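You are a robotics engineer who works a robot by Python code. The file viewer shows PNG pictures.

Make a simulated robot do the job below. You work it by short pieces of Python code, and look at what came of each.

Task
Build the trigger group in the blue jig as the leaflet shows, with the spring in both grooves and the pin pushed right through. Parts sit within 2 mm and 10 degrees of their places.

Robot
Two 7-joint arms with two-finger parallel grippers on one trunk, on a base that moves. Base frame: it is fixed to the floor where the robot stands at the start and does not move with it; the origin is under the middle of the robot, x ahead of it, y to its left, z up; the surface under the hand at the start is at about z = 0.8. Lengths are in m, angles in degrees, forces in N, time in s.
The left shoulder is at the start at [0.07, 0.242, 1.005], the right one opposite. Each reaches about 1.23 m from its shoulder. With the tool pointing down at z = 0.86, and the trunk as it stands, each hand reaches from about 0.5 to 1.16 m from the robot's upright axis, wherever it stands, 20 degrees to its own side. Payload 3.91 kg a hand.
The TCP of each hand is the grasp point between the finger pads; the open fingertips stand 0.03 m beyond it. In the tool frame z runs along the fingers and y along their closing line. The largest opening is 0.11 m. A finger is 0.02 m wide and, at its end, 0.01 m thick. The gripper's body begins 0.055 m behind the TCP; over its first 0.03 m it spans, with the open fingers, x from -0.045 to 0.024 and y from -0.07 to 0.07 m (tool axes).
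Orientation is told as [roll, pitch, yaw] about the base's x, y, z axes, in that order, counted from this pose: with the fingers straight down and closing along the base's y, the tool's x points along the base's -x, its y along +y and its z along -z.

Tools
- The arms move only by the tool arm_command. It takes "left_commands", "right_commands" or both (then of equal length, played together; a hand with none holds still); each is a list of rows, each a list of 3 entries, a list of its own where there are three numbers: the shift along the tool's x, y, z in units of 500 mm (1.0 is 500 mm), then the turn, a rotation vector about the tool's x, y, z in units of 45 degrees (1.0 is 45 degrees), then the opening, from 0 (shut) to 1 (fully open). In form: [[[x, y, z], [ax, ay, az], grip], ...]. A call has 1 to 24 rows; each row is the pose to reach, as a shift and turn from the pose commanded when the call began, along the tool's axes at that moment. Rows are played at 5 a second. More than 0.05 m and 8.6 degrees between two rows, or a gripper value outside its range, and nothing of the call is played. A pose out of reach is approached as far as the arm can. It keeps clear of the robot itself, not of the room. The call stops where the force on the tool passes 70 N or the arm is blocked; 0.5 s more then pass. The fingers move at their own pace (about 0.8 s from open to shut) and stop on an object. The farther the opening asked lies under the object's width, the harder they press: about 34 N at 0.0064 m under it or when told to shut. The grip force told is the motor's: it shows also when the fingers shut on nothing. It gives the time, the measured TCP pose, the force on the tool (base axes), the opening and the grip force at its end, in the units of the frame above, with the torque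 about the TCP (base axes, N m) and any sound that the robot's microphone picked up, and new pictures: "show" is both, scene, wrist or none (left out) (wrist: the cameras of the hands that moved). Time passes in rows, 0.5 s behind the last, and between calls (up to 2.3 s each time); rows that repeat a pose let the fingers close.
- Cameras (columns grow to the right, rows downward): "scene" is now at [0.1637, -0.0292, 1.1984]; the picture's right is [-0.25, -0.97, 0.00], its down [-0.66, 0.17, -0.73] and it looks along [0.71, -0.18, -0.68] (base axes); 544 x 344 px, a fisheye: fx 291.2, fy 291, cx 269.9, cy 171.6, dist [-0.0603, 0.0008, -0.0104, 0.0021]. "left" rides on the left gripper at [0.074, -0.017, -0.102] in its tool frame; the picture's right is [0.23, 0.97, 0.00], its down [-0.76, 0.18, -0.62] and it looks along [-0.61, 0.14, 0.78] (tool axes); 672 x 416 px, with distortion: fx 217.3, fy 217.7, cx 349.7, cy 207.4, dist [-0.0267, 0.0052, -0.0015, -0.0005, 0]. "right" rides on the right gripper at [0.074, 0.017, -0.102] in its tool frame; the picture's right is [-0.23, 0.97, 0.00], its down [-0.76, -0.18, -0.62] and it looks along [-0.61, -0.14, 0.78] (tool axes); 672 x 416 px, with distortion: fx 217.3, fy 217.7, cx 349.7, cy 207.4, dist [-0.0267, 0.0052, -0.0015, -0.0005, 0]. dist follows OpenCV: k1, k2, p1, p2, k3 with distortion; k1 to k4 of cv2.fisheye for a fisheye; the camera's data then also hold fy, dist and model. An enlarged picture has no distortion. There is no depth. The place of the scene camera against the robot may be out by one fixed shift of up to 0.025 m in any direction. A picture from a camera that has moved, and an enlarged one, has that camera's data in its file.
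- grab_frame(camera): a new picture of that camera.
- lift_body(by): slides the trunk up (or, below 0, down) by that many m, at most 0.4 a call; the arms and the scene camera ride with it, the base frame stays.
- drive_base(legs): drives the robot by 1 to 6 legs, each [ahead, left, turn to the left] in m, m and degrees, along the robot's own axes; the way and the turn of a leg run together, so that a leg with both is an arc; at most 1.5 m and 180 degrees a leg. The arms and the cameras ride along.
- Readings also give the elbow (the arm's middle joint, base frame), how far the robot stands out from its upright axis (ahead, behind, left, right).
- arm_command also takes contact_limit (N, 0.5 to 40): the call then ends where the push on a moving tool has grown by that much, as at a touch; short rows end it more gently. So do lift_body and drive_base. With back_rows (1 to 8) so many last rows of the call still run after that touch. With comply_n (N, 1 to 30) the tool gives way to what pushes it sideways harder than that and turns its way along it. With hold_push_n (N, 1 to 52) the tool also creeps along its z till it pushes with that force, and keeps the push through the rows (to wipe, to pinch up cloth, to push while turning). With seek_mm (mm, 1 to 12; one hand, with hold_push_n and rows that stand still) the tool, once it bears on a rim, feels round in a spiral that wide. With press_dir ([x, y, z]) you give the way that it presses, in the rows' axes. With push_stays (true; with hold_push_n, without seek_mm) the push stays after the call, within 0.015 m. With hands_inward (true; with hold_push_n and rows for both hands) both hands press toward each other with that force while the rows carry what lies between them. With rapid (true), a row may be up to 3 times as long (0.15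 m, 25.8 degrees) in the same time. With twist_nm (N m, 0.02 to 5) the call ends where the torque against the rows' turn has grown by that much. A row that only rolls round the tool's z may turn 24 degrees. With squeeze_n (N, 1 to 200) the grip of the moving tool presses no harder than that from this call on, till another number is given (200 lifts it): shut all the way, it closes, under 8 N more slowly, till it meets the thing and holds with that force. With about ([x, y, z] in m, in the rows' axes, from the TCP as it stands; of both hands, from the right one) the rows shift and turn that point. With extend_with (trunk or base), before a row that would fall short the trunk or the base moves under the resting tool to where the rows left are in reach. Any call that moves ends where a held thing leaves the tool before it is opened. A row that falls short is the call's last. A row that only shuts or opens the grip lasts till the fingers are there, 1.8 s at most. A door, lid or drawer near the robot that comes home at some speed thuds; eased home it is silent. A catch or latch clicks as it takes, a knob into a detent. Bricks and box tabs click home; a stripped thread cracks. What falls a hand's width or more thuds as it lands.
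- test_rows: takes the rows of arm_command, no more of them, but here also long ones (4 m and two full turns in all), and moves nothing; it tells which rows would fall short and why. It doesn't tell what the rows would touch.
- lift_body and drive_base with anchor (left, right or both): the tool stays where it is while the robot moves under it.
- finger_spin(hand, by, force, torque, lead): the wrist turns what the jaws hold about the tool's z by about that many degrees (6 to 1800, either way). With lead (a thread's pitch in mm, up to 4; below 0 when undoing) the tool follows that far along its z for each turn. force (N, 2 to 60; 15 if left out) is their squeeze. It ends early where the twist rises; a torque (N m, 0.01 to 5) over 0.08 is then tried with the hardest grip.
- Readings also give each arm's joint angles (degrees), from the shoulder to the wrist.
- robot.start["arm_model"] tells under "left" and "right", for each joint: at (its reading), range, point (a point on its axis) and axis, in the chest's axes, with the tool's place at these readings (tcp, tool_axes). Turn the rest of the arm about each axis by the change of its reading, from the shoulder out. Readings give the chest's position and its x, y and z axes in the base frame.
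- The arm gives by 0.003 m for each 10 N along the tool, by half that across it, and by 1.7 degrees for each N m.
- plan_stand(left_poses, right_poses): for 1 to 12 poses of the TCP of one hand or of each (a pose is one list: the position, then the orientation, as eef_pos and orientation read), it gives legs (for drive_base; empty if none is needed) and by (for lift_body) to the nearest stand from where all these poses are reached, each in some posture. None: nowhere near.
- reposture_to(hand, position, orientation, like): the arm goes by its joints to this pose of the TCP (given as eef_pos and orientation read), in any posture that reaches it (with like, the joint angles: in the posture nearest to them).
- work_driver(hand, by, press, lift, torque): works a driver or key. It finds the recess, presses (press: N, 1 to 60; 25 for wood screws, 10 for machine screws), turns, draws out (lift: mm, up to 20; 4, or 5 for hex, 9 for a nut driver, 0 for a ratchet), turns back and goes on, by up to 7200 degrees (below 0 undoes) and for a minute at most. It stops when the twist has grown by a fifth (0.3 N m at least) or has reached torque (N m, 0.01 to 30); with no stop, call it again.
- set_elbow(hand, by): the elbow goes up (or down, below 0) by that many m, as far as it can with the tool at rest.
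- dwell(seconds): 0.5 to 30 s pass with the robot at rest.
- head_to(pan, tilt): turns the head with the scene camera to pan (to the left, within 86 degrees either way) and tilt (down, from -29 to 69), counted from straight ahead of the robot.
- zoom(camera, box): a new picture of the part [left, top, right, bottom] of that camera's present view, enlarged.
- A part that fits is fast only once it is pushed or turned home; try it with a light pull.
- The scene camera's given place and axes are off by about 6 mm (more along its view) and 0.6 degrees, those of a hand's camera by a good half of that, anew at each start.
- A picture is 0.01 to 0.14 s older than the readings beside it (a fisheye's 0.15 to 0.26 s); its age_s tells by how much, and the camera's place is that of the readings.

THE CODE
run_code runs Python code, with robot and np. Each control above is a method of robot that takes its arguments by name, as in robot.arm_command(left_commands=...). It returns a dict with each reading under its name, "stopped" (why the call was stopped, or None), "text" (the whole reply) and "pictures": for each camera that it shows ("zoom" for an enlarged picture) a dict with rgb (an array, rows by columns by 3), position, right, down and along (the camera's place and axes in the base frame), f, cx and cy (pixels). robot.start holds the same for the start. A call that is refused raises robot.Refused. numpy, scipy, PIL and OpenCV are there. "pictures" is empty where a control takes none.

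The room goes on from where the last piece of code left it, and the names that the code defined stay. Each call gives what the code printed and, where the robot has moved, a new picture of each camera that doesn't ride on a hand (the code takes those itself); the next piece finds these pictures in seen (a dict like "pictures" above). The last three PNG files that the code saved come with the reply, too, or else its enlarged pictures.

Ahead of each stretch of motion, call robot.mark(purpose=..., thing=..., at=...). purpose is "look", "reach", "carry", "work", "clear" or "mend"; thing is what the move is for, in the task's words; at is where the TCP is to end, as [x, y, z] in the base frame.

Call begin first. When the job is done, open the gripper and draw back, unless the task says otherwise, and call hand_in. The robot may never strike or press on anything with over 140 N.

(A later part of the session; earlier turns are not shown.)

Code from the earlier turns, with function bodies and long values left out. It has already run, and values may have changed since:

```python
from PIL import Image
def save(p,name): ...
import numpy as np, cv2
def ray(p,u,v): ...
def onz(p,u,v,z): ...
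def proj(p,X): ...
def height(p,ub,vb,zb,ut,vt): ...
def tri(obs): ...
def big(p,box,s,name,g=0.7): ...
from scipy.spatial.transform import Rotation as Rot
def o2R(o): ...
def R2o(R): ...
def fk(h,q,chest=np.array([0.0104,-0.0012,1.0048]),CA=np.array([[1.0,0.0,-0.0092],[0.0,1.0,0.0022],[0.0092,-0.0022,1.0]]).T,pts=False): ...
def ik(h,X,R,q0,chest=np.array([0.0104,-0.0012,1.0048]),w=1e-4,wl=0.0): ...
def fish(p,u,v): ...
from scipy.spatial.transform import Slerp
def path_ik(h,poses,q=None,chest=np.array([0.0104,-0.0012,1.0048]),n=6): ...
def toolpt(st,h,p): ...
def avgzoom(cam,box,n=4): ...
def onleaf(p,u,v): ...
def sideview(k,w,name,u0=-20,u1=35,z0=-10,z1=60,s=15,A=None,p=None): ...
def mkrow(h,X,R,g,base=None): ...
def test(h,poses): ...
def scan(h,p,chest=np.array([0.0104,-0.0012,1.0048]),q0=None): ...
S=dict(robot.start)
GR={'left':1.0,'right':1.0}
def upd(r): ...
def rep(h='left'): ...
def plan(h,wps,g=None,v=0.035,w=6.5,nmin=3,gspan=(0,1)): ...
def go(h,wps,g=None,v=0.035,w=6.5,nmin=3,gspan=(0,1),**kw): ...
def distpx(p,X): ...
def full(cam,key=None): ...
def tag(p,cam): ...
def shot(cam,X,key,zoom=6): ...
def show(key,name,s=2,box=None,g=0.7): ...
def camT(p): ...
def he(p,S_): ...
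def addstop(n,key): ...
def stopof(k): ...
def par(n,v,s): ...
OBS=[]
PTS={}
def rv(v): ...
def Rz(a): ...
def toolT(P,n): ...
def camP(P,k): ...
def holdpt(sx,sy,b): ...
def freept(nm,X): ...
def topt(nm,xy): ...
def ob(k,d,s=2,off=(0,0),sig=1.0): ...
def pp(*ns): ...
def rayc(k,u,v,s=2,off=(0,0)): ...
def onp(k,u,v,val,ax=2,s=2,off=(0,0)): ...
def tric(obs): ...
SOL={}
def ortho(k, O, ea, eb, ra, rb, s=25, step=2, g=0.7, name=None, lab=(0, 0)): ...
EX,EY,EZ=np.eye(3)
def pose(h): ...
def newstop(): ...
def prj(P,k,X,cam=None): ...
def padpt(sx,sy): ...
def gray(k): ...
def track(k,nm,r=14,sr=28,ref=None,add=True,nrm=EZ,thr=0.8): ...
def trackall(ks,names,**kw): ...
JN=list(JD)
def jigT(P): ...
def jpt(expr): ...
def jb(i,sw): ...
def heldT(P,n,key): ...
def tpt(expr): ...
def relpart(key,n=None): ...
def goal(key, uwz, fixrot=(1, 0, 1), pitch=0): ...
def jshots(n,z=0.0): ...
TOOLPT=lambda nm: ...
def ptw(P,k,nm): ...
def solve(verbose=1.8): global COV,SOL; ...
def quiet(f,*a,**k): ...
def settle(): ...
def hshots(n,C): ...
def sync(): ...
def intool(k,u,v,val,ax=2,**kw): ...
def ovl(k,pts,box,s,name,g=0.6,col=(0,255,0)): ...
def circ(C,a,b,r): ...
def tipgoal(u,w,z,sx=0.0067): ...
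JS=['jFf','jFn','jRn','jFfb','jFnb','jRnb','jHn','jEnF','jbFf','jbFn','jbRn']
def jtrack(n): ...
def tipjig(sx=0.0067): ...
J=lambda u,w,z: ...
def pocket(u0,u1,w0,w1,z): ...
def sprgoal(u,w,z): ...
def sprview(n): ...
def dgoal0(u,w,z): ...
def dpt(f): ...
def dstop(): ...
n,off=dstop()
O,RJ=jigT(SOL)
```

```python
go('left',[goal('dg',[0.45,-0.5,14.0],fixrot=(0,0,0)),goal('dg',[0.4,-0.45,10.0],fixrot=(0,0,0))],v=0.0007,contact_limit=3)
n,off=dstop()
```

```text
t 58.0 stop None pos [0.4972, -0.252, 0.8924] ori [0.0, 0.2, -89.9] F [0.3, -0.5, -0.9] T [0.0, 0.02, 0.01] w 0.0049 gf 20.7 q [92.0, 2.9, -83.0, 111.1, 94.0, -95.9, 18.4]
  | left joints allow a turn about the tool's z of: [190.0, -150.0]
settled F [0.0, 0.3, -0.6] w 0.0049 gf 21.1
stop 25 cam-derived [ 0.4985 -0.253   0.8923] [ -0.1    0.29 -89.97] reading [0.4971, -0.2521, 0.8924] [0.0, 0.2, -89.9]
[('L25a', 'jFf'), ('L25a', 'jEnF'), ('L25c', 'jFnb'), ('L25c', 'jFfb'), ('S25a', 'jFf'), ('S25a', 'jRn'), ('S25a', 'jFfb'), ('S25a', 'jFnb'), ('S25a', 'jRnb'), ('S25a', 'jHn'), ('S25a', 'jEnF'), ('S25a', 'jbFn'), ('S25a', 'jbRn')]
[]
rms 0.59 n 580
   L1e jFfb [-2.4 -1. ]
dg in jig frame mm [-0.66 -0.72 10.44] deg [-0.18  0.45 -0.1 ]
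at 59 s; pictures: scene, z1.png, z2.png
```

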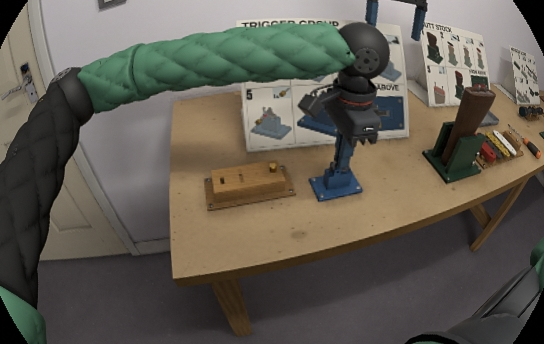

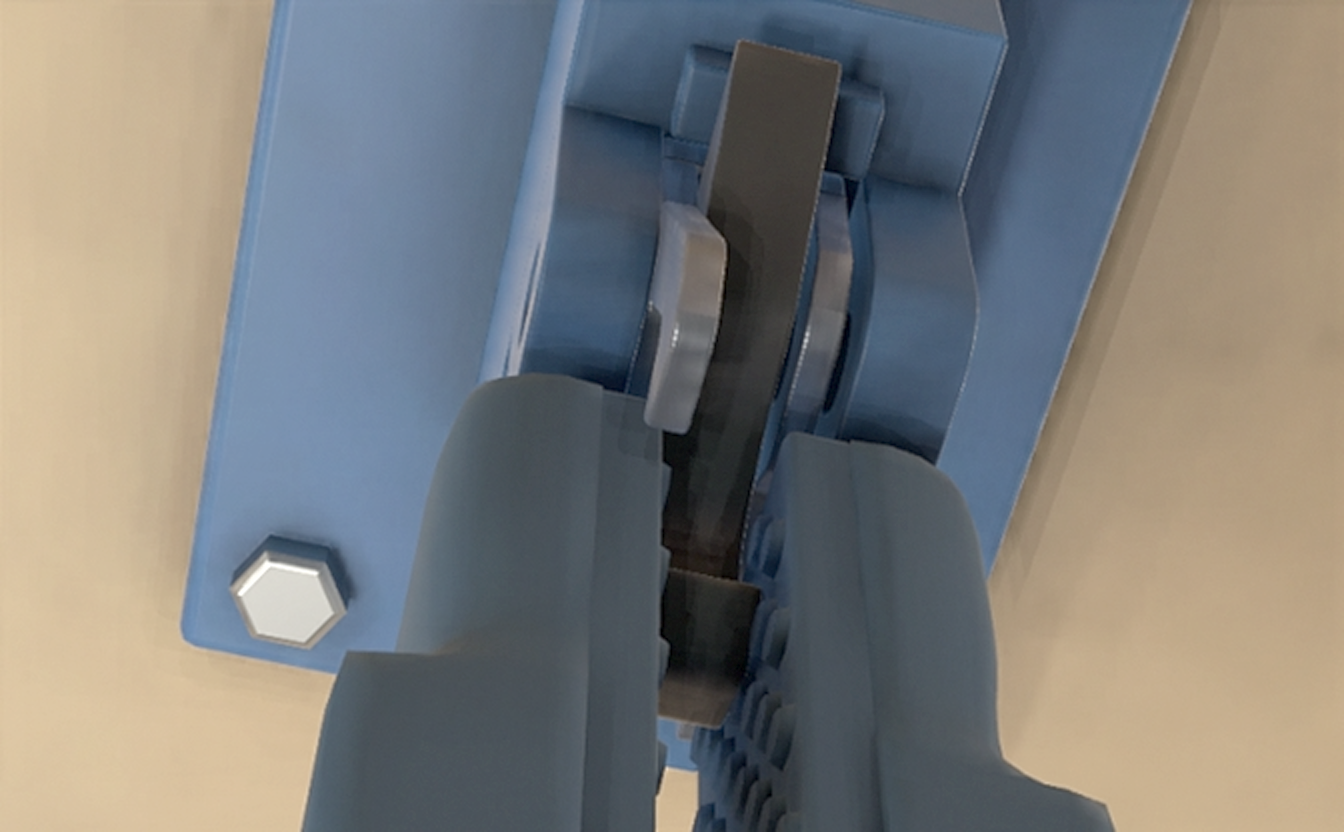

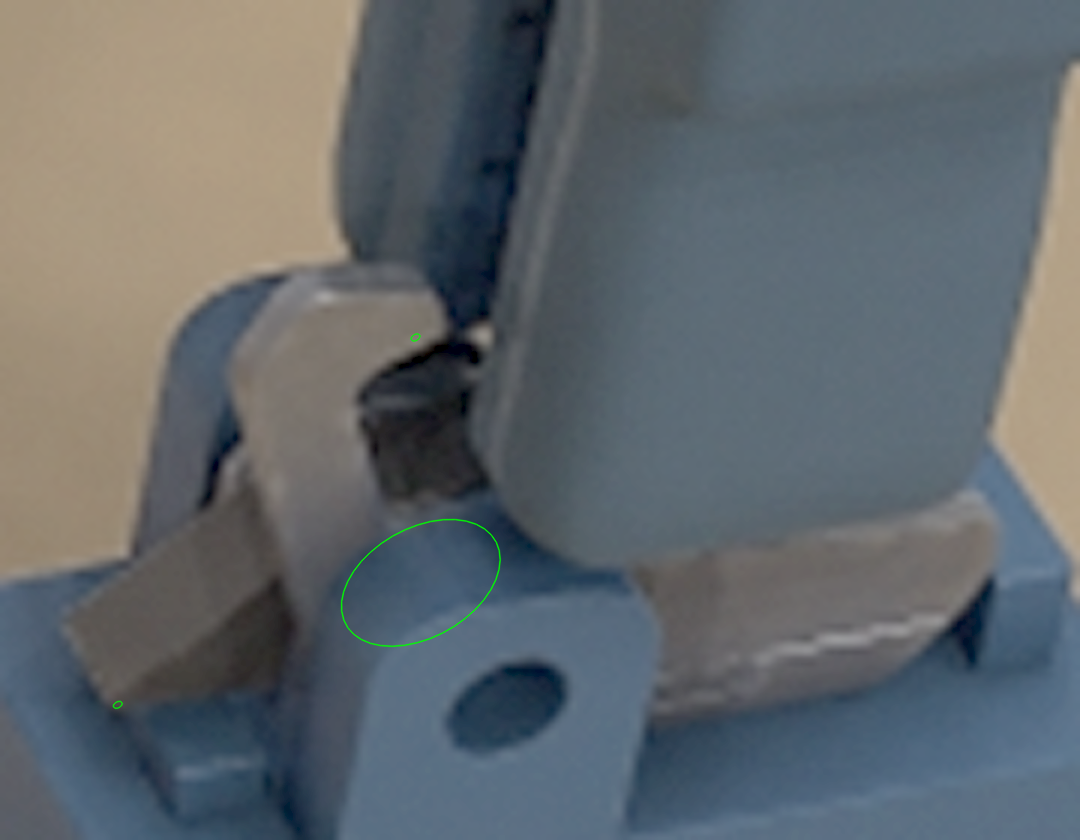

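```python
ob('S25a',{'dNn':(116,705),'dNf':(63,627)},s=6,off=off);ob('L25a',{'dNn':(738,39),'dNf':(843,63),'jbRn':(287,603),'pFp':(790,433)})
solve(2.6);relpart('dg');O,RJ=jigT(SOL)
go('left',[goal('dg',[0.15,-0.45,10.2],fixrot=(0,0,0)),goal('dg',[0.15,-0.4,8.9],fixrot=(0,0,0))],v=0.0005,contact_limit=2.5)
n,off=dstop()
```

```text
rms 0.59 n 586
dg in jig frame mm [-0.58 -0.68 10.11] deg [-0.17  0.52 -0.08]
t 59.9 stop None pos [0.4987, -0.2553, 0.8931] ori [0.0, 0.2, -89.9] F [0.1, -0.8, -0.4] T [0.03, 0.02, -0.01] w 0.0049 gf 20.9 q [92.0, 2.8, -83.1, 111.0, 93.9, -95.9, 18.4]
  | left joints allow a turn about the tool's z of: [190.0, -150.0]
settled F [0.4, 0.4, 0.6] w 0.0049 gf 20.9
stop 26 cam-derived [ 0.4979 -0.2532  0.8916] [ -0.09   0.36 -90.05] reading [0.4987, -0.2554, 0.8932] [0.0, 0.2, -89.9]
[('L26a', 'jFf'), ('L26a', 'jEnF'), ('L26a', 'jf0nb'), ('L26c', 'jFnb'), ('L26c', 'jFfb'), ('S26a', 'jFf'), ('S26a', 'jRn'), ('S26a', 'jFfb'), ('S26a', 'jFnb'), ('S26a', 'jRnb'), ('S26a', 'jHn'), ('S26a', 'jEnF'), ('S26a', 'jbFn'), ('S26a', 'jbRn')]
[]
rms 0.59 n 600
   L1e jFfb [-2.4 -1.1]
dg in jig frame mm [ 0.01 -0.43  9.8 ] deg [-0.15  0.48 -0.16]
at 60 s; pictures: scene, z1.png, z2.png
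```

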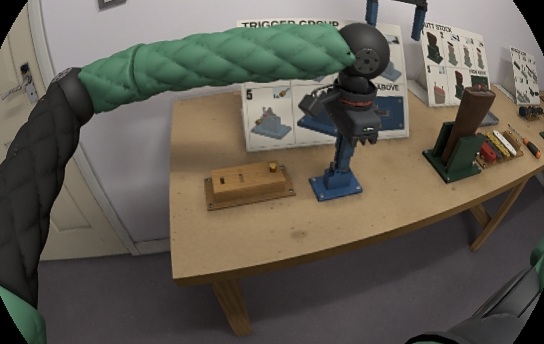

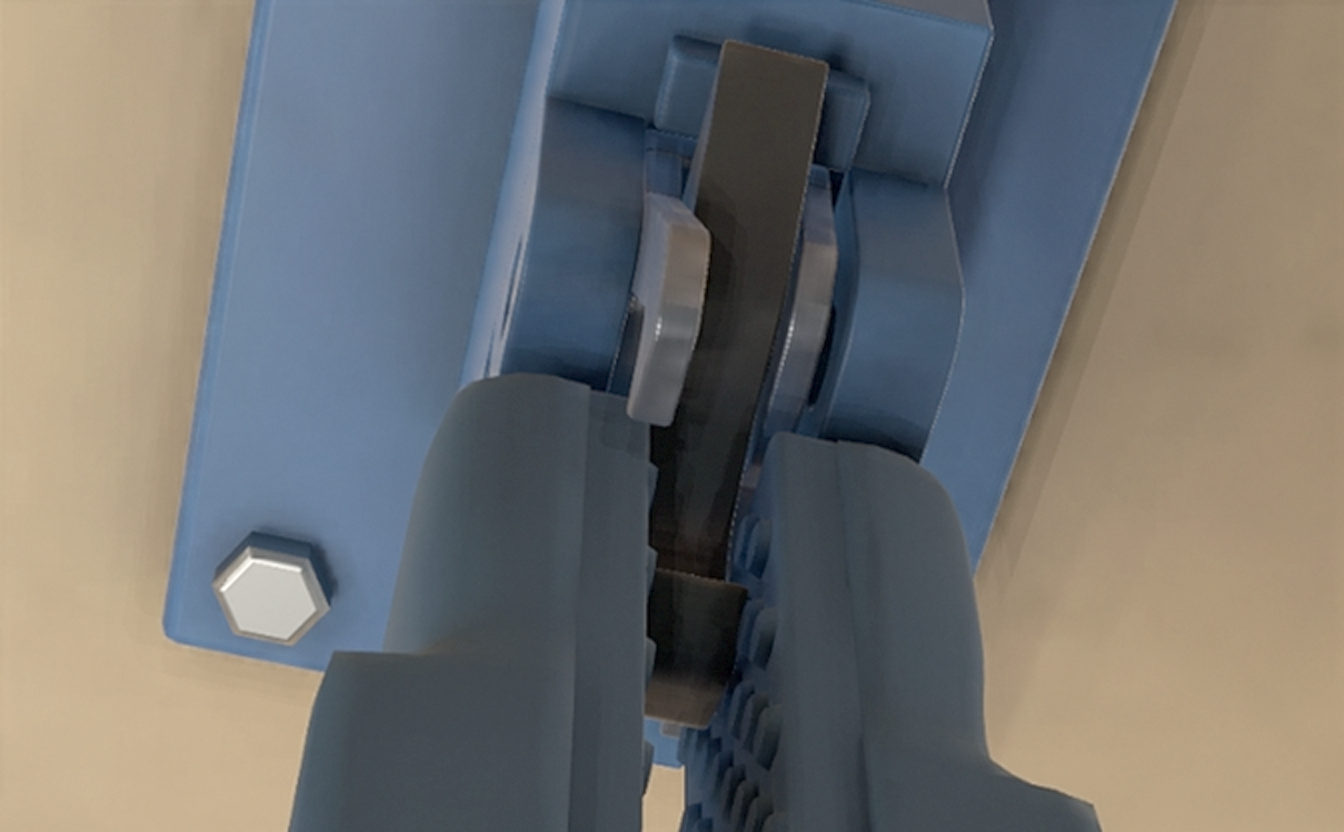

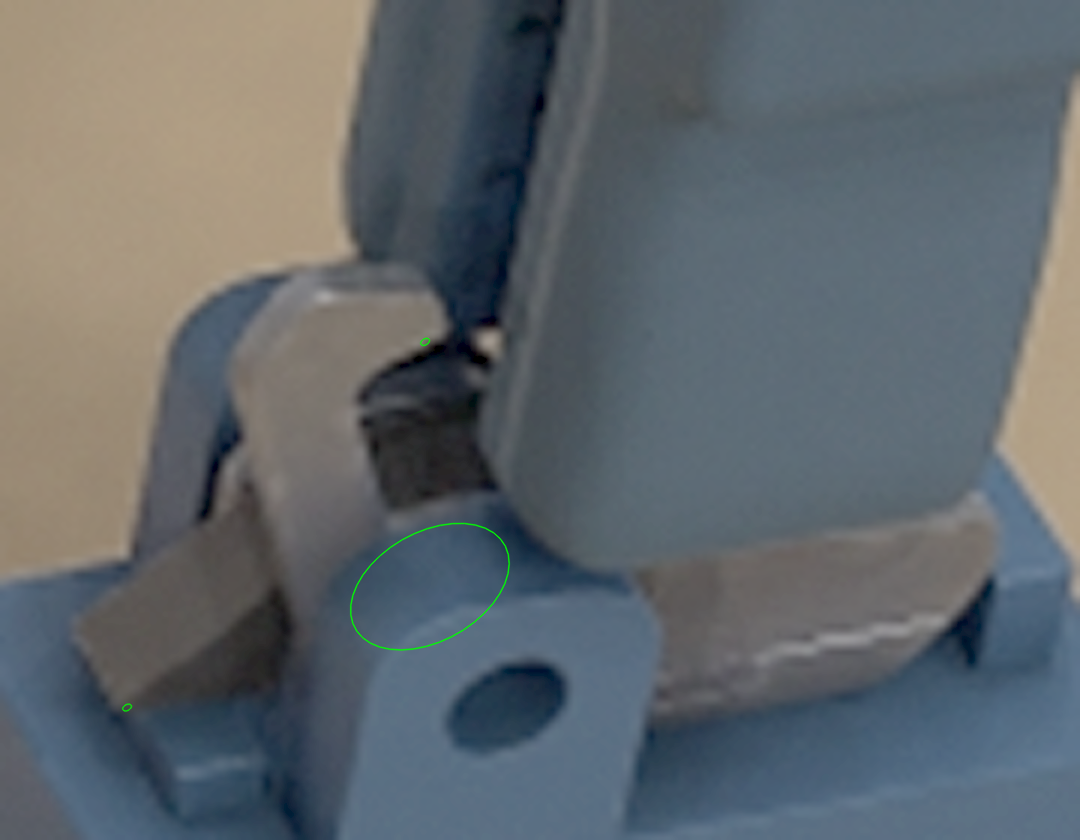

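```python
ob('S26a',{'dNn':(126,709),'dNf':(73,632)},s=6,off=off);ob('L26a',{'dNn':(725,39),'dNf':(829,63),'jbRn':(270,599)})
X,R=pose('left')
robot.mark(purpose='clear',thing='disconnector (hooked lever)',at=list(X+[0,0,0.025]))
upd(robot.arm_command(left_commands=[[[0,0,0],[0,0,0],0.2]]));GR['left']=0.2;rep()
n=settle();jshots(n,0.008);jtrack(n);solve(2.6);O,RJ=jigT(SOL)
show('L27a','z1.png')
c=prj(SOL,'S27a',J(4,0,16)).round().astype(int);off=(c[0]-85,c[1]-70)
Op,Rp=heldT(SOL,26,'dg')
ovl('S27a',[circ(PTS[k](SOL,26),Rp[:,0],Rp[:,2],0.0002) for k in('dNn','dNf')],[c[0]-85,c[1]-70,c[0]+95,c[1]+70],6,'z2.png',g=0.55);
```

```text
t 61.2 stop None pos [0.4983, -0.2543, 0.8923] ori [-0.1, 0.2, -89.9] F [-0.6, 0.5, -0.1] T [-0.01, 0.01, -0.02] w 0.0221 gf 0.0 q [91.9, 2.7, -83.1, 110.9, 94.0, -95.9, 18.4]
  | left joints allow a turn about the tool's z of: [190.0, -150.0]
settled F [-0.4, -0.1, -0.2] w 0.0221 gf 0.1
stop 27 cam-derived [ 0.498  -0.2547  0.892 ] [ -0.27   0.3  -90.02] reading [0.4983, -0.2543, 0.8923] [-0.1, 0.2, -89.9]
[('L27a', 'jFf'), ('L27a', 'jEnF'), ('L27a', 'jf0nb'), ('L27a', 'jf0fb'), ('L27c', 'jFnb'), ('L27c', 'jFfb'), ('S27a', 'jFf'), ('S27a', 'jRn'), ('S27a', 'jFfb'), ('S27a', 'jFnb'), ('S27a', 'jRnb'), ('S27a', 'jEnF'), ('S27a', 'jbFn'), ('S27a', 'jbRn')]
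rms 0.59 n 619
at 62 s; pictures: scene, z1.png, z2.png
```

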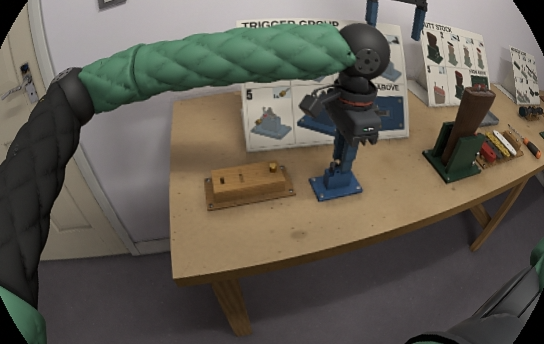

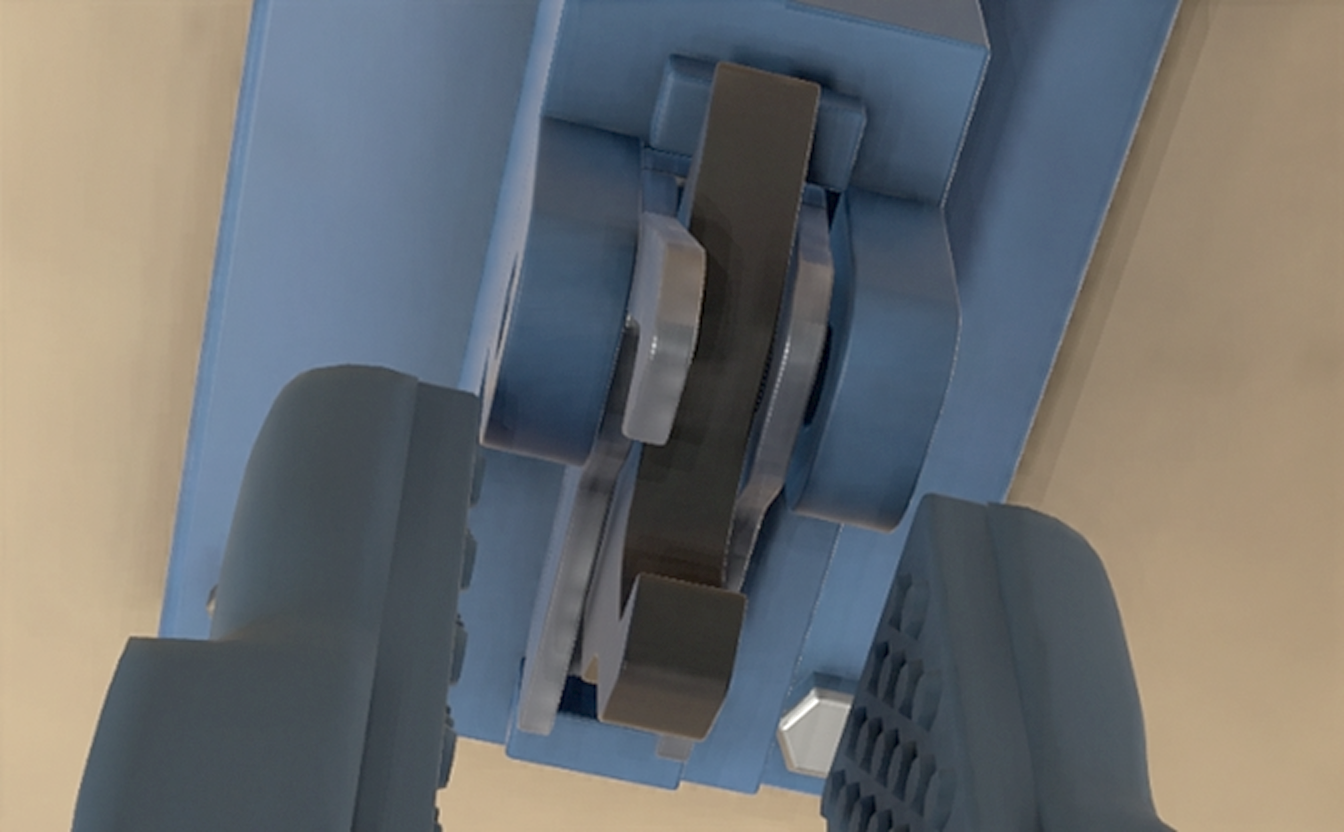

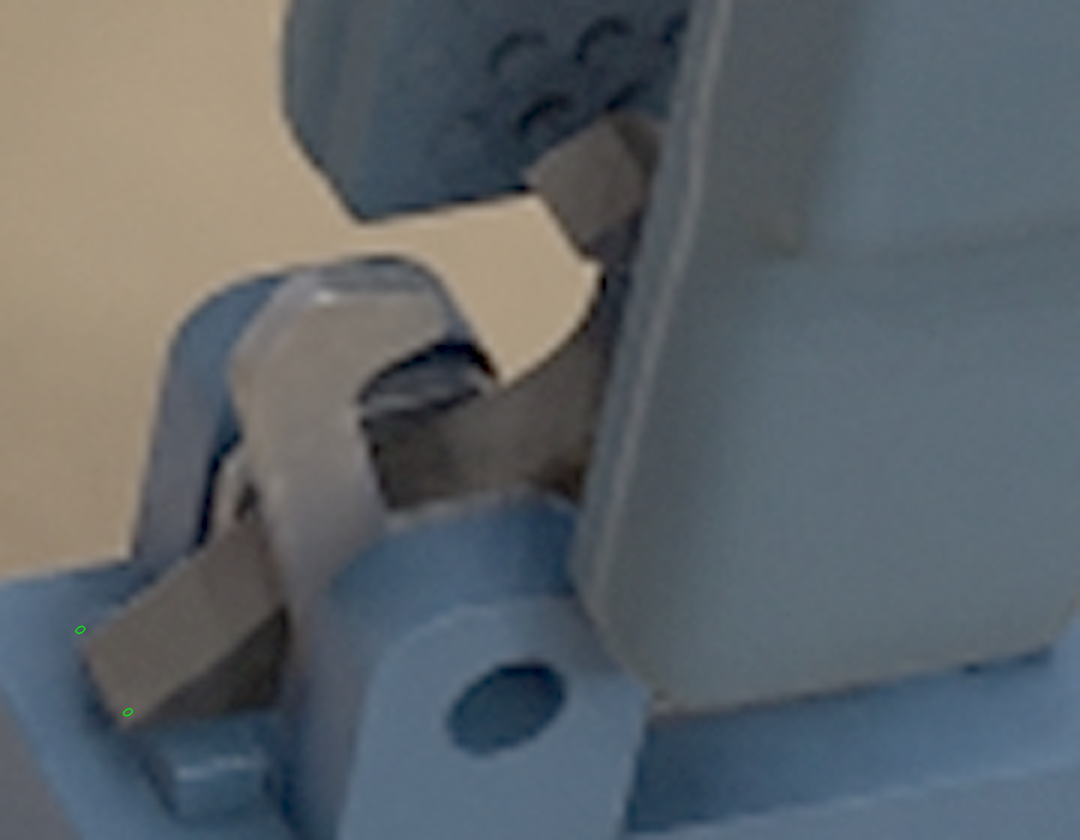

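```python
ob('S27a',{'pFp':(361,224)},s=6,off=off);ob('L27a',{'pFm':(478,395),'pFp':(926,493)})
solve(2.6);O,RJ=jigT(SOL);relpart('dg',26);pp('dd')
tj=lambda obs:(lambda r:((RJ.T@(r[0]-O)*1000).round(2),r[1]))(tric(obs))
N=[tj([('S27a',126,729,6,off),('L27a',717,61)]),tj([('S27a',77,648,6,off),('L27a',822,85)])]
Hk=[tj([('S27a',581,256,6,off),('L27a',638,573)]),tj([('S27a',526,176,6,off),('L27a',746,594)])]
print(N,Hk)
Op,Rp=heldT(SOL,26,'dg')
c,d=rayc('L26a',748,589);ct=Rp.T@(c-Op);dt=Rp.T@d;print('hook tip in part frame',(ct+dt*(0.0201-ct[2])/dt[2])*1000)
n_=np.mean([x[0] for x in N],0);h_=np.mean([x[0] for x in Hk],0)
a0=np.array([SOL['dd'][0],SOL['dd'][1]])*1000;b0=np.array([4.0,20.1])
ang=np.arctan2(*(h_-n_)[[2,0]])-np.arctan2(*(b0-a0)[::-1]);Rr=np.array([[np.cos(ang),-np.sin(ang)],[np.sin(ang),np.cos(ang)]])
print('tail-up angle',np.degrees(ang),'len',np.linalg.norm((h_-n_)[[0,2]]),np.linalg.norm(b0-a0),'hole at',((n_+h_)/2)[[0,2]]+Rr@([-0.15,0]-(a0+b0)/2))
print({k:float(v) for k,v in zip(JN,(SOL['jd']*1000).round(2))});pp('jig','knobT','hold')
```

```text
rms 0.59 n 622
dg in jig frame mm [ 0.11 -0.38  9.43] deg [-0.14  0.53 -0.11]
dd [-13.82  -4.17   2.76] +- [0.17 0.38 0.03]
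[(array([-13.48,  -3.23,   4.46]), [0.25, 0.25]), (array([-13.43,   2.47,   4.19]), [0.26, 0.26])] [(array([ 3.83, -3.29, 28.48]), [0.06, 0.06]), (array([ 3.69,  2.15, 28.53]), [0.09, 0.09])]
hook tip in part frame [ 3.7784  2.4112 20.1   ]
tail-up angle 0.8328587331392235 len 29.682126355771754 30.11184624411015 hole at [0.0272 8.5218]
{'u0': -15.78, 'u1': 33.44, 'bw': 11.2, 'H': 35.49, 'eu': 6.64, 'hh': 10.23, 'ew': 5.86, 'et': 15.6, 'f0': -11.48, 'f1': -7.37, 'fw': 5.37, 'fh': 2.68, 'r0': 26.95, 'r1': 30.52, 'rw': 5.39, 'rh': 5.72, 's0': -1.86, 's1': 15.79, 'sw': 3.75}
jig [ 498.75 -243.24  842.95    4.  ] +- [0.16 0.2  0.33 1.25]
knobT [ 538.47 -133.47  847.95] +- [0.24 0.22 0.42]
hold [538.37 -83.73 834.07   2.09  29.76  65.57  27.  ] +- [   0.2     0.23    0.35    1.17    0.06    0.11 1000.  ]
at 62 s; pictures: none, as the robot has not moved
```

```python
X,R=pose('left');hz=SOL['hold'][2];KN=np.r_[SOL['knobT'][:2],hz]
Rk=o2R([0,-45,-90]);CORN=np.array([0.0098,0,0.03])
G4=KN+[0,0,0.0022]-Rk@CORN;print(G4,Rk@CORN)
Ri=RJ@np.c_[[0,np.sqrt(.5),np.sqrt(.5)],[1,0,0],[0,np.sqrt(.5),-np.sqrt(.5)]];print(np.linalg.det(Ri),R2o(Ri),Ri.T@RJ[:,1],Rk.T@[0,0,-1],np.degrees(Rot.from_matrix(Ri@Rk.T).magnitude()))
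I0=J(0,-11.3-27-8-2.2,10)-Ri@CORN;I1=J(0,-11.3-2.2,10)-Ri@CORN;print(I0,I1)
sl=Slerp([0,1],Rot.from_matrix([Rk,Ri]))
seq=[(X+[0,0,0.025],R),(G4+[0,0,0.03],Rk),(G4,Rk),(G4+[0,0,0.04],Rk),((G4+I0)/2+[0,0,0.06],sl(0.5).as_matrix()),(I0+[0,0,0.02],Ri),(I0,Ri),(I1,Ri)]
print(robot.test_rows(left_commands=[mkrow('left',p,r_,0.2,base=(X,R)) for p,r_ in seq])['text'])
q=path_ik('left',[list(p)+list(R2o(r_)) for p,r_ in seq],q=np.array(S['left_joint angles']),n=3)
robot.mark(purpose='reach',thing='pin',at=list(G4))
wps=[(X+[0,0,0.02],R),(X+[0.008,0.03,0.03],[0,-8,-90]),(G4+[-0.003,-0.012,0.032],[0,-41,-90]),(G4+[0,0,0.004],Rk)]
go('left',wps,v=0.016,w=5)
n=settle()
shot('left',KN+[0,0,0.007],'L%da'%n);shot('left',[0.54,-0.07,0.834],'L%db'%n);shot('left',J(5,0,12),'L%dj'%n);shot('scene',[0.54,-0.125,0.835],'S%db'%n);shot('scene',J(8,0,0),'S%da'%n)
show('L28a','z1.png');show('S28b','z2.png');show('S28a','z3.png',4,[140,100,400,340])
```

```text
[ 0.5385 -0.1192  0.8644] [ 0.     -0.0143 -0.0281]
1.0 [   0.       45.     -179.7707] [0.7071 0.     0.7071] [0.7071 0.     0.7071] 119.86767317603977
[ 0.4221 -0.2435  0.8672] [ 0.4571 -0.2434  0.8672]
every row is in reach
left [np.float64(0.4984572594969406), np.float64(-0.25429488213186363), np.float64(0.9165767767223918), np.float64(-0.24871612464949658), np.float64(0.32882337347979596), np.float64(-90.0666278713124)] [ 94.   2. -82. 109.  97. -96.  17.] err 0.000 mar 19 elbow [0.61 0.23 1.05] wrist [ 0.5  -0.26  1.11]
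left [np.float64(0.5384679733107139), np.float64(-0.1191860960921907), np.float64(0.8944145421617024), np.float64(-6.3611093629270335e-15), np.float64(-45.0), np.float64(-89.99999999999997)] [ 73.  31. -70. 128.  82. -63.   4.] err 0.000 mar 16 elbow [0.54 0.49 0.88] wrist [0.54 0.02 1.03]
left [np.float64(0.5384679733107139), np.float64(-0.1191860960921907), np.float64(0.8644145421617023), np.float64(-6.3611093629270335e-15), np.float64(-45.0), np.float64(-89.99999999999997)] [ 71.  32. -71. 128.  80. -61.   4.] err 0.000 mar 16 elbow [0.53 0.5  0.86] wrist [0.54 0.02 1.  ]
left [np.float64(0.5384679733107139), np.float64(-0.1191860960921907), np.float64(0.9044145421617024), np.float64(-6.3611093629270335e-15), np.float64(-45.0), np.float64(-89.99999999999997)] [ 74.  31. -69. 128.  83. -63.   5.] err 0.000 mar 16 elbow [0.54 0.49 0.89] wrist [0.54 0.02 1.04]
left [np.float64(0.4802877525587437), np.float64(-0.18136431474447262), np.float64(0.9258252267741642), np.float64(19.41718033407321), np.float64(0.0), np.float64(-134.8853250010319)] [ 95.  13. -82. 126.  82. -87. -21.] err 0.000 mar 16 elbow [0.6  0.33 1.06] wrist [ 0.44 -0.14  1.11]
left [np.float64(0.4221075318067734), np.float64(-0.24354253339675452), np.float64(0.887235911386626), np.float64(0.0), np.float64(45.0), np.float64(-179.77065000206383)] [113.  -8. -99. 127.  69. -99. -45.] err 0.000 mar 15 elbow [0.56 0.13 1.21] wrist [ 0.29 -0.24  1.02]
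left [np.float64(0.4221075318067734), np.float64(-0.24354253339675452), np.float64(0.867235911386626), np.float64(0.0), np.float64(45.0), np.float64(-179.77065000206383)] [ 113.   -9. -101.  127.   69.  -97.  -43.] err 0.000 mar 14 elbow [0.56 0.12 1.21] wrist [ 0.29 -0.24  1.  ]
left [np.float64(0.45710725139923486), np.float64(-0.2434024318297837), np.float64(0.867235911386626), np.float64(0.0), np.float64(45.0), np.float64(-179.77065000206383)] [ 113.   -7. -102.  125.   67.  -95.  -47.] err 0.000 mar 15 elbow [0.57 0.14 1.2 ] wrist [ 0.32 -0.24  1.  ]
t 65.0 stop None pos [0.5383, -0.1199, 0.8686] ori [0.2, -45.2, -89.9] F [0.1, -0.2, -0.4] T [-0.03, 0.05, -0.02] w 0.0221 gf 0.2 q [70.1, 31.5, -70.2, 129.5, 78.4, -62.3, 4.3]
  | left joints allow a turn about the tool's z of: [180.0, -170.0]
settled F [-0.4, 0.1, -0.2] w 0.0221 gf 0.0
stop 28 cam-derived [ 0.5372 -0.1211  0.8681] [  0.15 -45.08 -89.8 ] reading [0.5385, -0.1195, 0.8684] [0.2, -45.2, -89.9]
at 65 s; pictures: scene, z1.png, z2.png, z3.png
```

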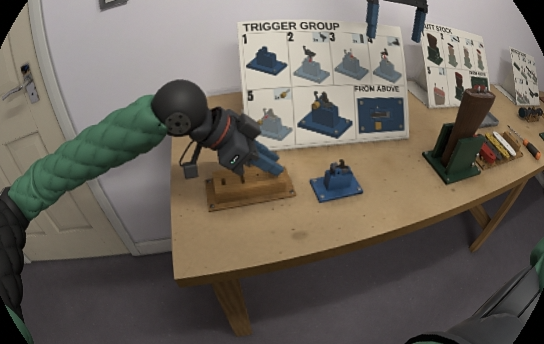

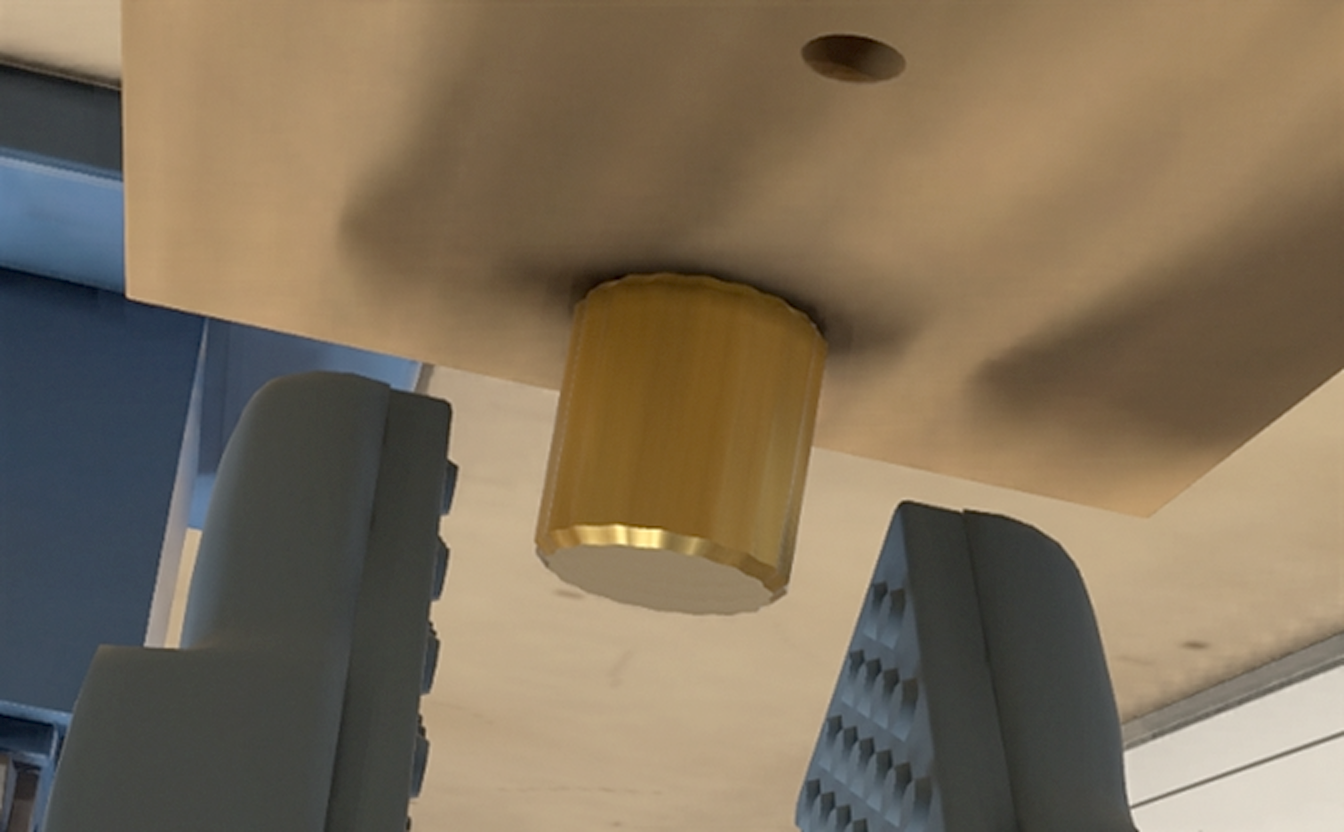

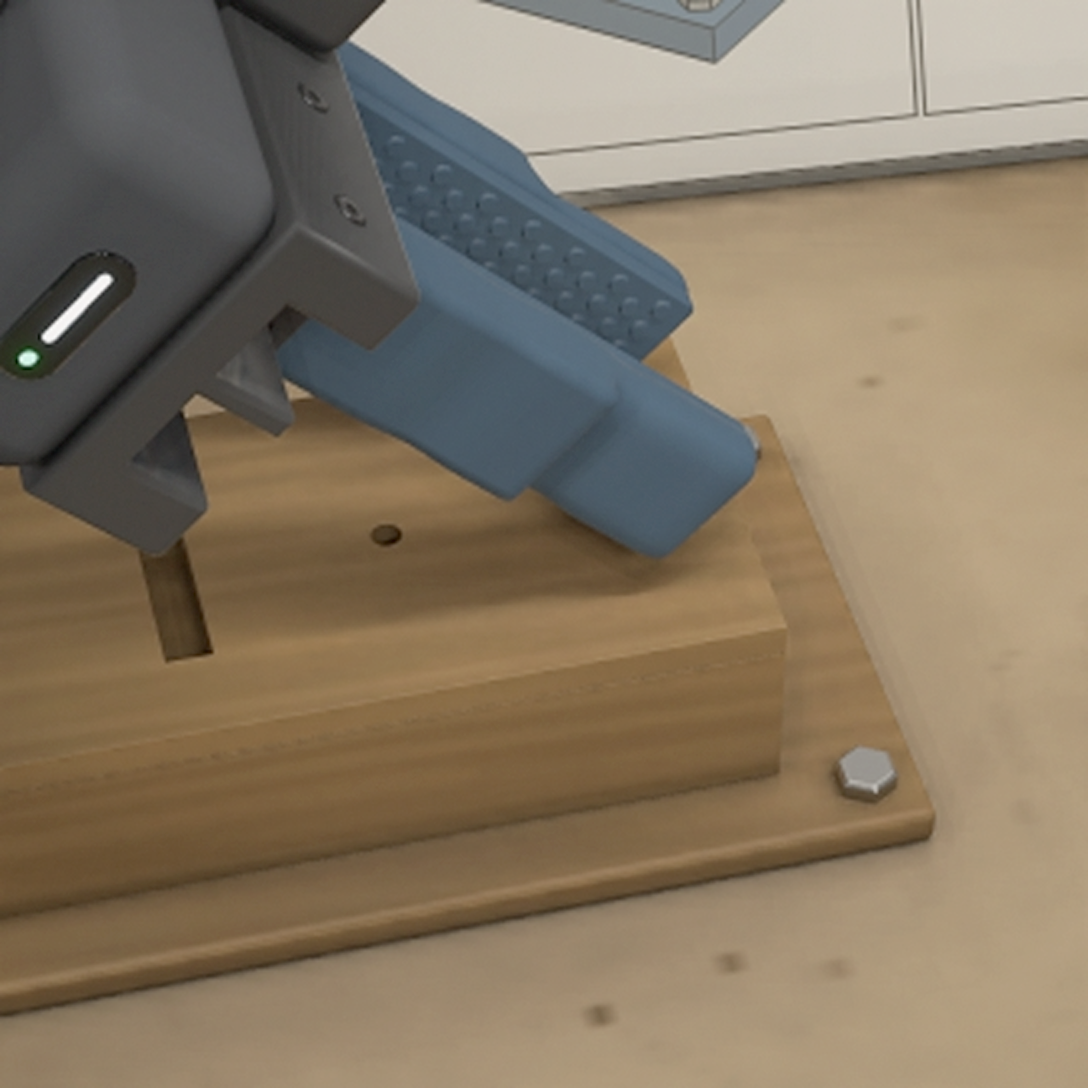

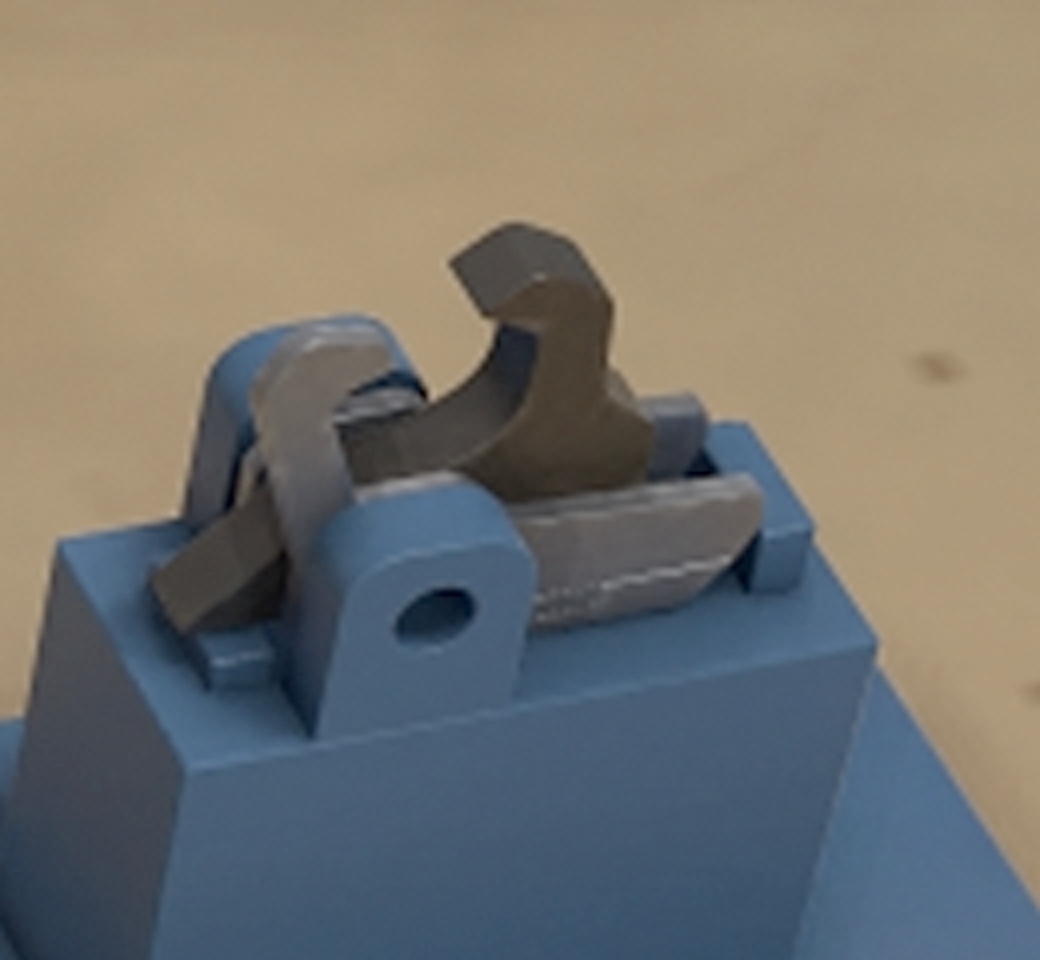

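```python
ob('L28a',{'holeC':(853,58),'hNR':(126,297),'hFR':(1151,517),'knobT':(662,579),'pFm':(453,402),'pFp':(903,499)})
ob('S28b',{'holeC':(386,535),'pRp':(693,309),'slotP':(165,661),'slotM':(214,654)})
quiet(trackall,['S28b'],['hNR','hNRb','bNR'],thr=0.95,sr=10);quiet(trackall,['S28a'],JS,thr=0.96,sr=10)
solve(2.4);X,R=pose('left');hz=SOL['hold'][2];KN=np.r_[SOL['knobT'][:2],hz];pp('het','her','t28')
print('corner rel knob base',(X+R@CORN-KN)*1000,R2o(R))
G4=KN+[0,0,0.0024]-Rk@CORN
rows,_=plan('left',[(G4,Rk)],v=0.002)
last=rows[-1];rows+= [[last[0],last[1],0.0]]*5
upd(robot.arm_command(left_commands=rows,squeeze_n=30));GR['left']=0;rep()
n=settle()
shot('left',KN+[0,0,0.007],'L%da'%n);shot('scene',[0.54,-0.125,0.835],'S%db'%n)
quiet(trackall,['L%da'%n,'S%db'%n],['holeC','hNR','hFR','hNRb','bNR','slotP','slotM'],thr=0.95,sr=20)
print([(o[0],o[1]) for o in OBS if stopof(o[0])==n])
show('L29a','z1.png');show('S29b','z2.png')
```

```text
rms 0.59 n 646
   L1e jFfb [-2.5 -1.1]
het [ 2.49 -1.3  -0.93] +- [0.19 0.14 0.34]
her [ 8.81 -1.55 -2.3 ] +- [0.74 0.87 0.99]
t28 [ 1.04  1.37  0.86 -1.39 -1.22 -0.16] +- [0.19 0.31 0.25 1.72 1.68 1.66]
corner rel knob base [-0.075  -0.5178  6.7991] [  0.2486 -45.1605 -89.8837]
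t 67.5 stop None pos [0.5368, -0.1186, 0.8644] ori [0.1, -45.1, -90.3] F [-0.3, -1.6, 0.7] T [0.0, 0.03, -0.04] w 0.0114 gf 28.2 q [69.7, 31.8, -70.4, 129.4, 78.8, -62.1, 3.2]
  | left joints allow a turn about the tool's z of: [180.0, -170.0]
settled F [-0.4, -0.8, 1.6] w 0.0114 gf 28.0
stop 29 cam-derived [ 0.5381 -0.1188  0.8636] [ -0.16 -45.05 -90.13] reading [0.5368, -0.1186, 0.8644] [0.1, -45.1, -90.3]
[('L29a', 'holeC'), ('L29a', 'hNR'), ('L29a', 'hFR'), ('S29b', 'hNR'), ('S29b', 'hNRb'), ('S29b', 'bNR'), ('S29b', 'slotP'), ('S29b', 'slotM')]
at 68 s; pictures: scene, z1.png, z2.png
```

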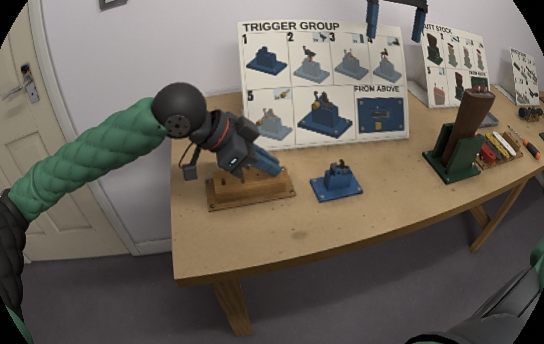

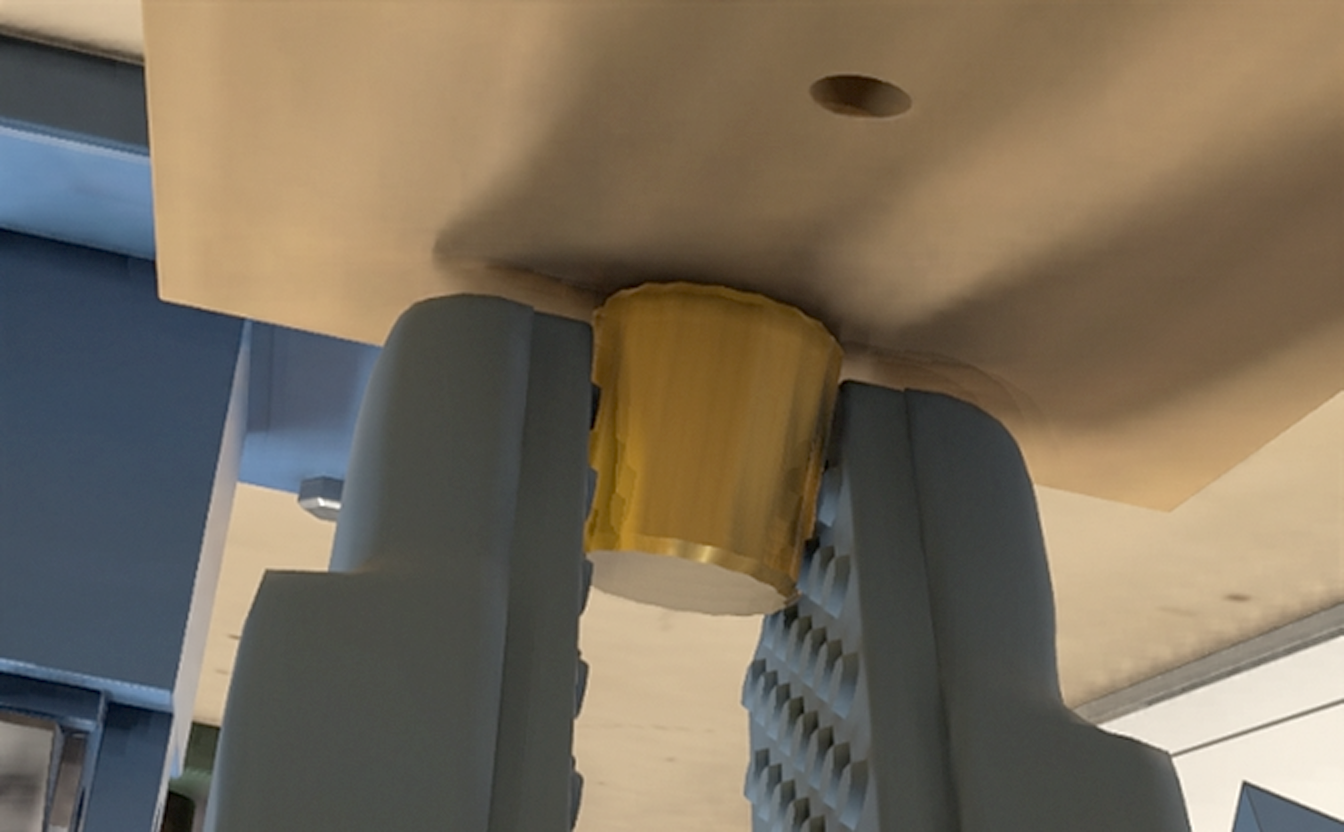

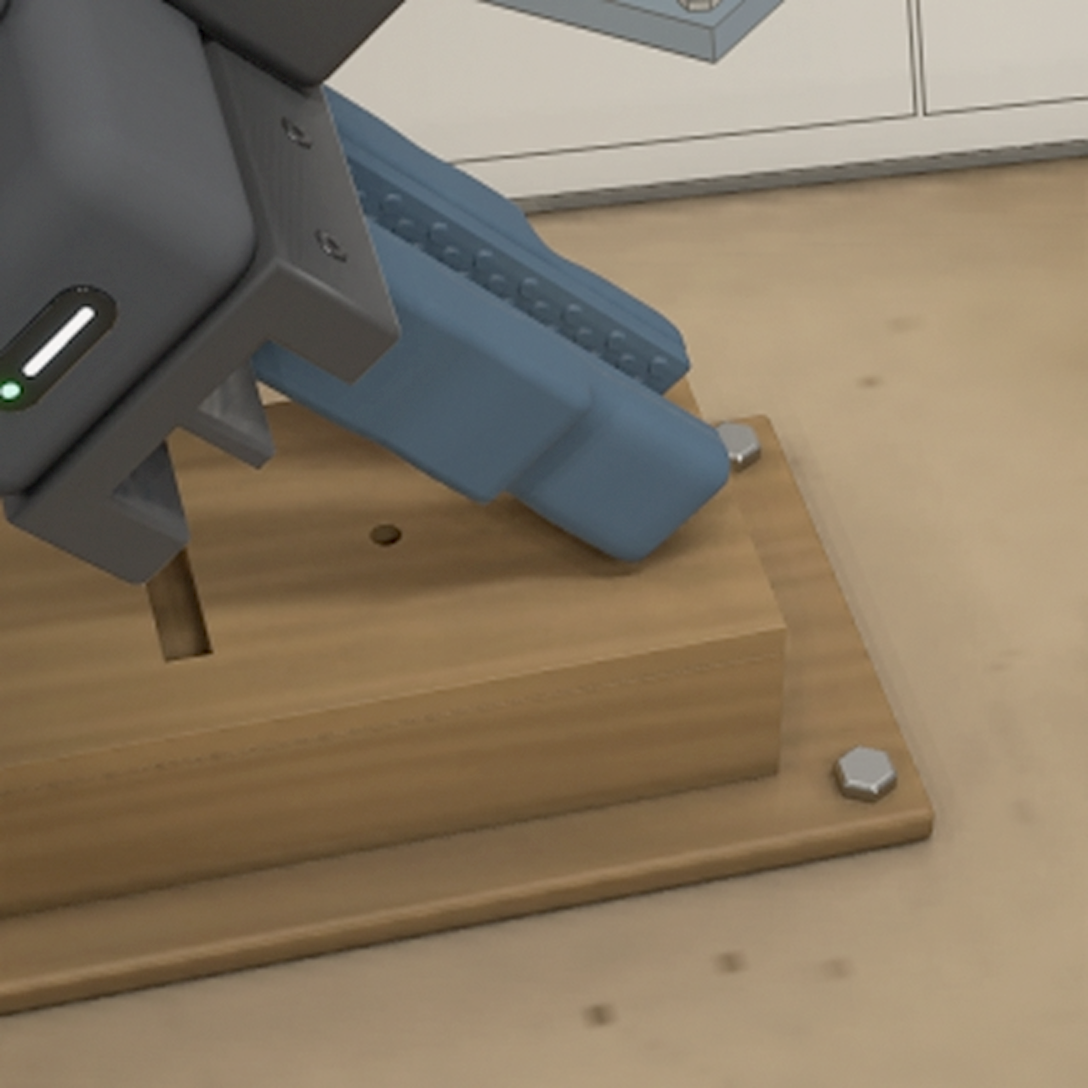

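```python
ob('L29a',{'pFm':(594,324),'pFp':(843,378)});ob('S29b',{'pRp':(690,367),'holeC':(386,535)})
solve(2.6);X,R=pose('left');hz=SOL['hold'][2];KN=np.r_[SOL['knobT'][:2],hz]
print('corner rel knob base',(X+R@CORN-KN)*1000,R2o(R));KB=R.T@(KN-X);KD=R.T@[0,0,-1];print(KB,KD)
robot.mark(purpose='carry',thing='pin',at=list(I1))
go('left',[(X+[0,0,0.040],R)],v=0.007)
n=settle()
shot('left',KN+[0,0,0.028],'L%da'%n);shot('left',KN+[0,0.005,0.0],'L%db'%n);shot('scene',KN+[0,0.003,0.015],'S%db'%n)
quiet(trackall,['L%db'%n,'S%db'%n],['holeC','hNR','hFR','hNRb','bNR','slotP','slotM'],thr=0.93,sr=24)
print([(o[0],o[1]) for o in OBS if stopof(o[0])==n])
show('L30a','z1.png');show('S30b','z2.png');show('L30b','z3.png')
```

```text
rms 0.58 n 658
corner rel knob base [-0.3021  1.3051  1.6031] [ -0.0504 -45.1009 -90.2355]
[0.01   0.0003 0.0321] [0.7084 0.0006 0.7059]
t 69.7 stop None pos [0.5366, -0.1206, 0.9049] ori [0.2, -45.1, -90.3] F [0.5, -0.1, -0.7] T [0.02, 0.02, 0.04] w 0.0114 gf 27.3 q [72.5, 31.0, -68.1, 129.4, 82.1, -64.1, 4.7]
  | left joints allow a turn about the tool's z of: [170.0, -170.0]
settled F [-0.1, 0.8, -0.4] w 0.0114 gf 28.1
stop 30 cam-derived [ 0.5377 -0.1185  0.9047] [  0.16 -44.87 -90.38] reading [0.5368, -0.1204, 0.9048] [0.1, -45.1, -90.3]
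[('L30b', 'hNR'), ('L30b', 'hFR'), ('S30b', 'hNR'), ('S30b', 'hNRb'), ('S30b', 'bNR'), ('S30b', 'slotP'), ('S30b', 'slotM')]
at 70 s; pictures: scene, z1.png, z2.png, z3.png
```

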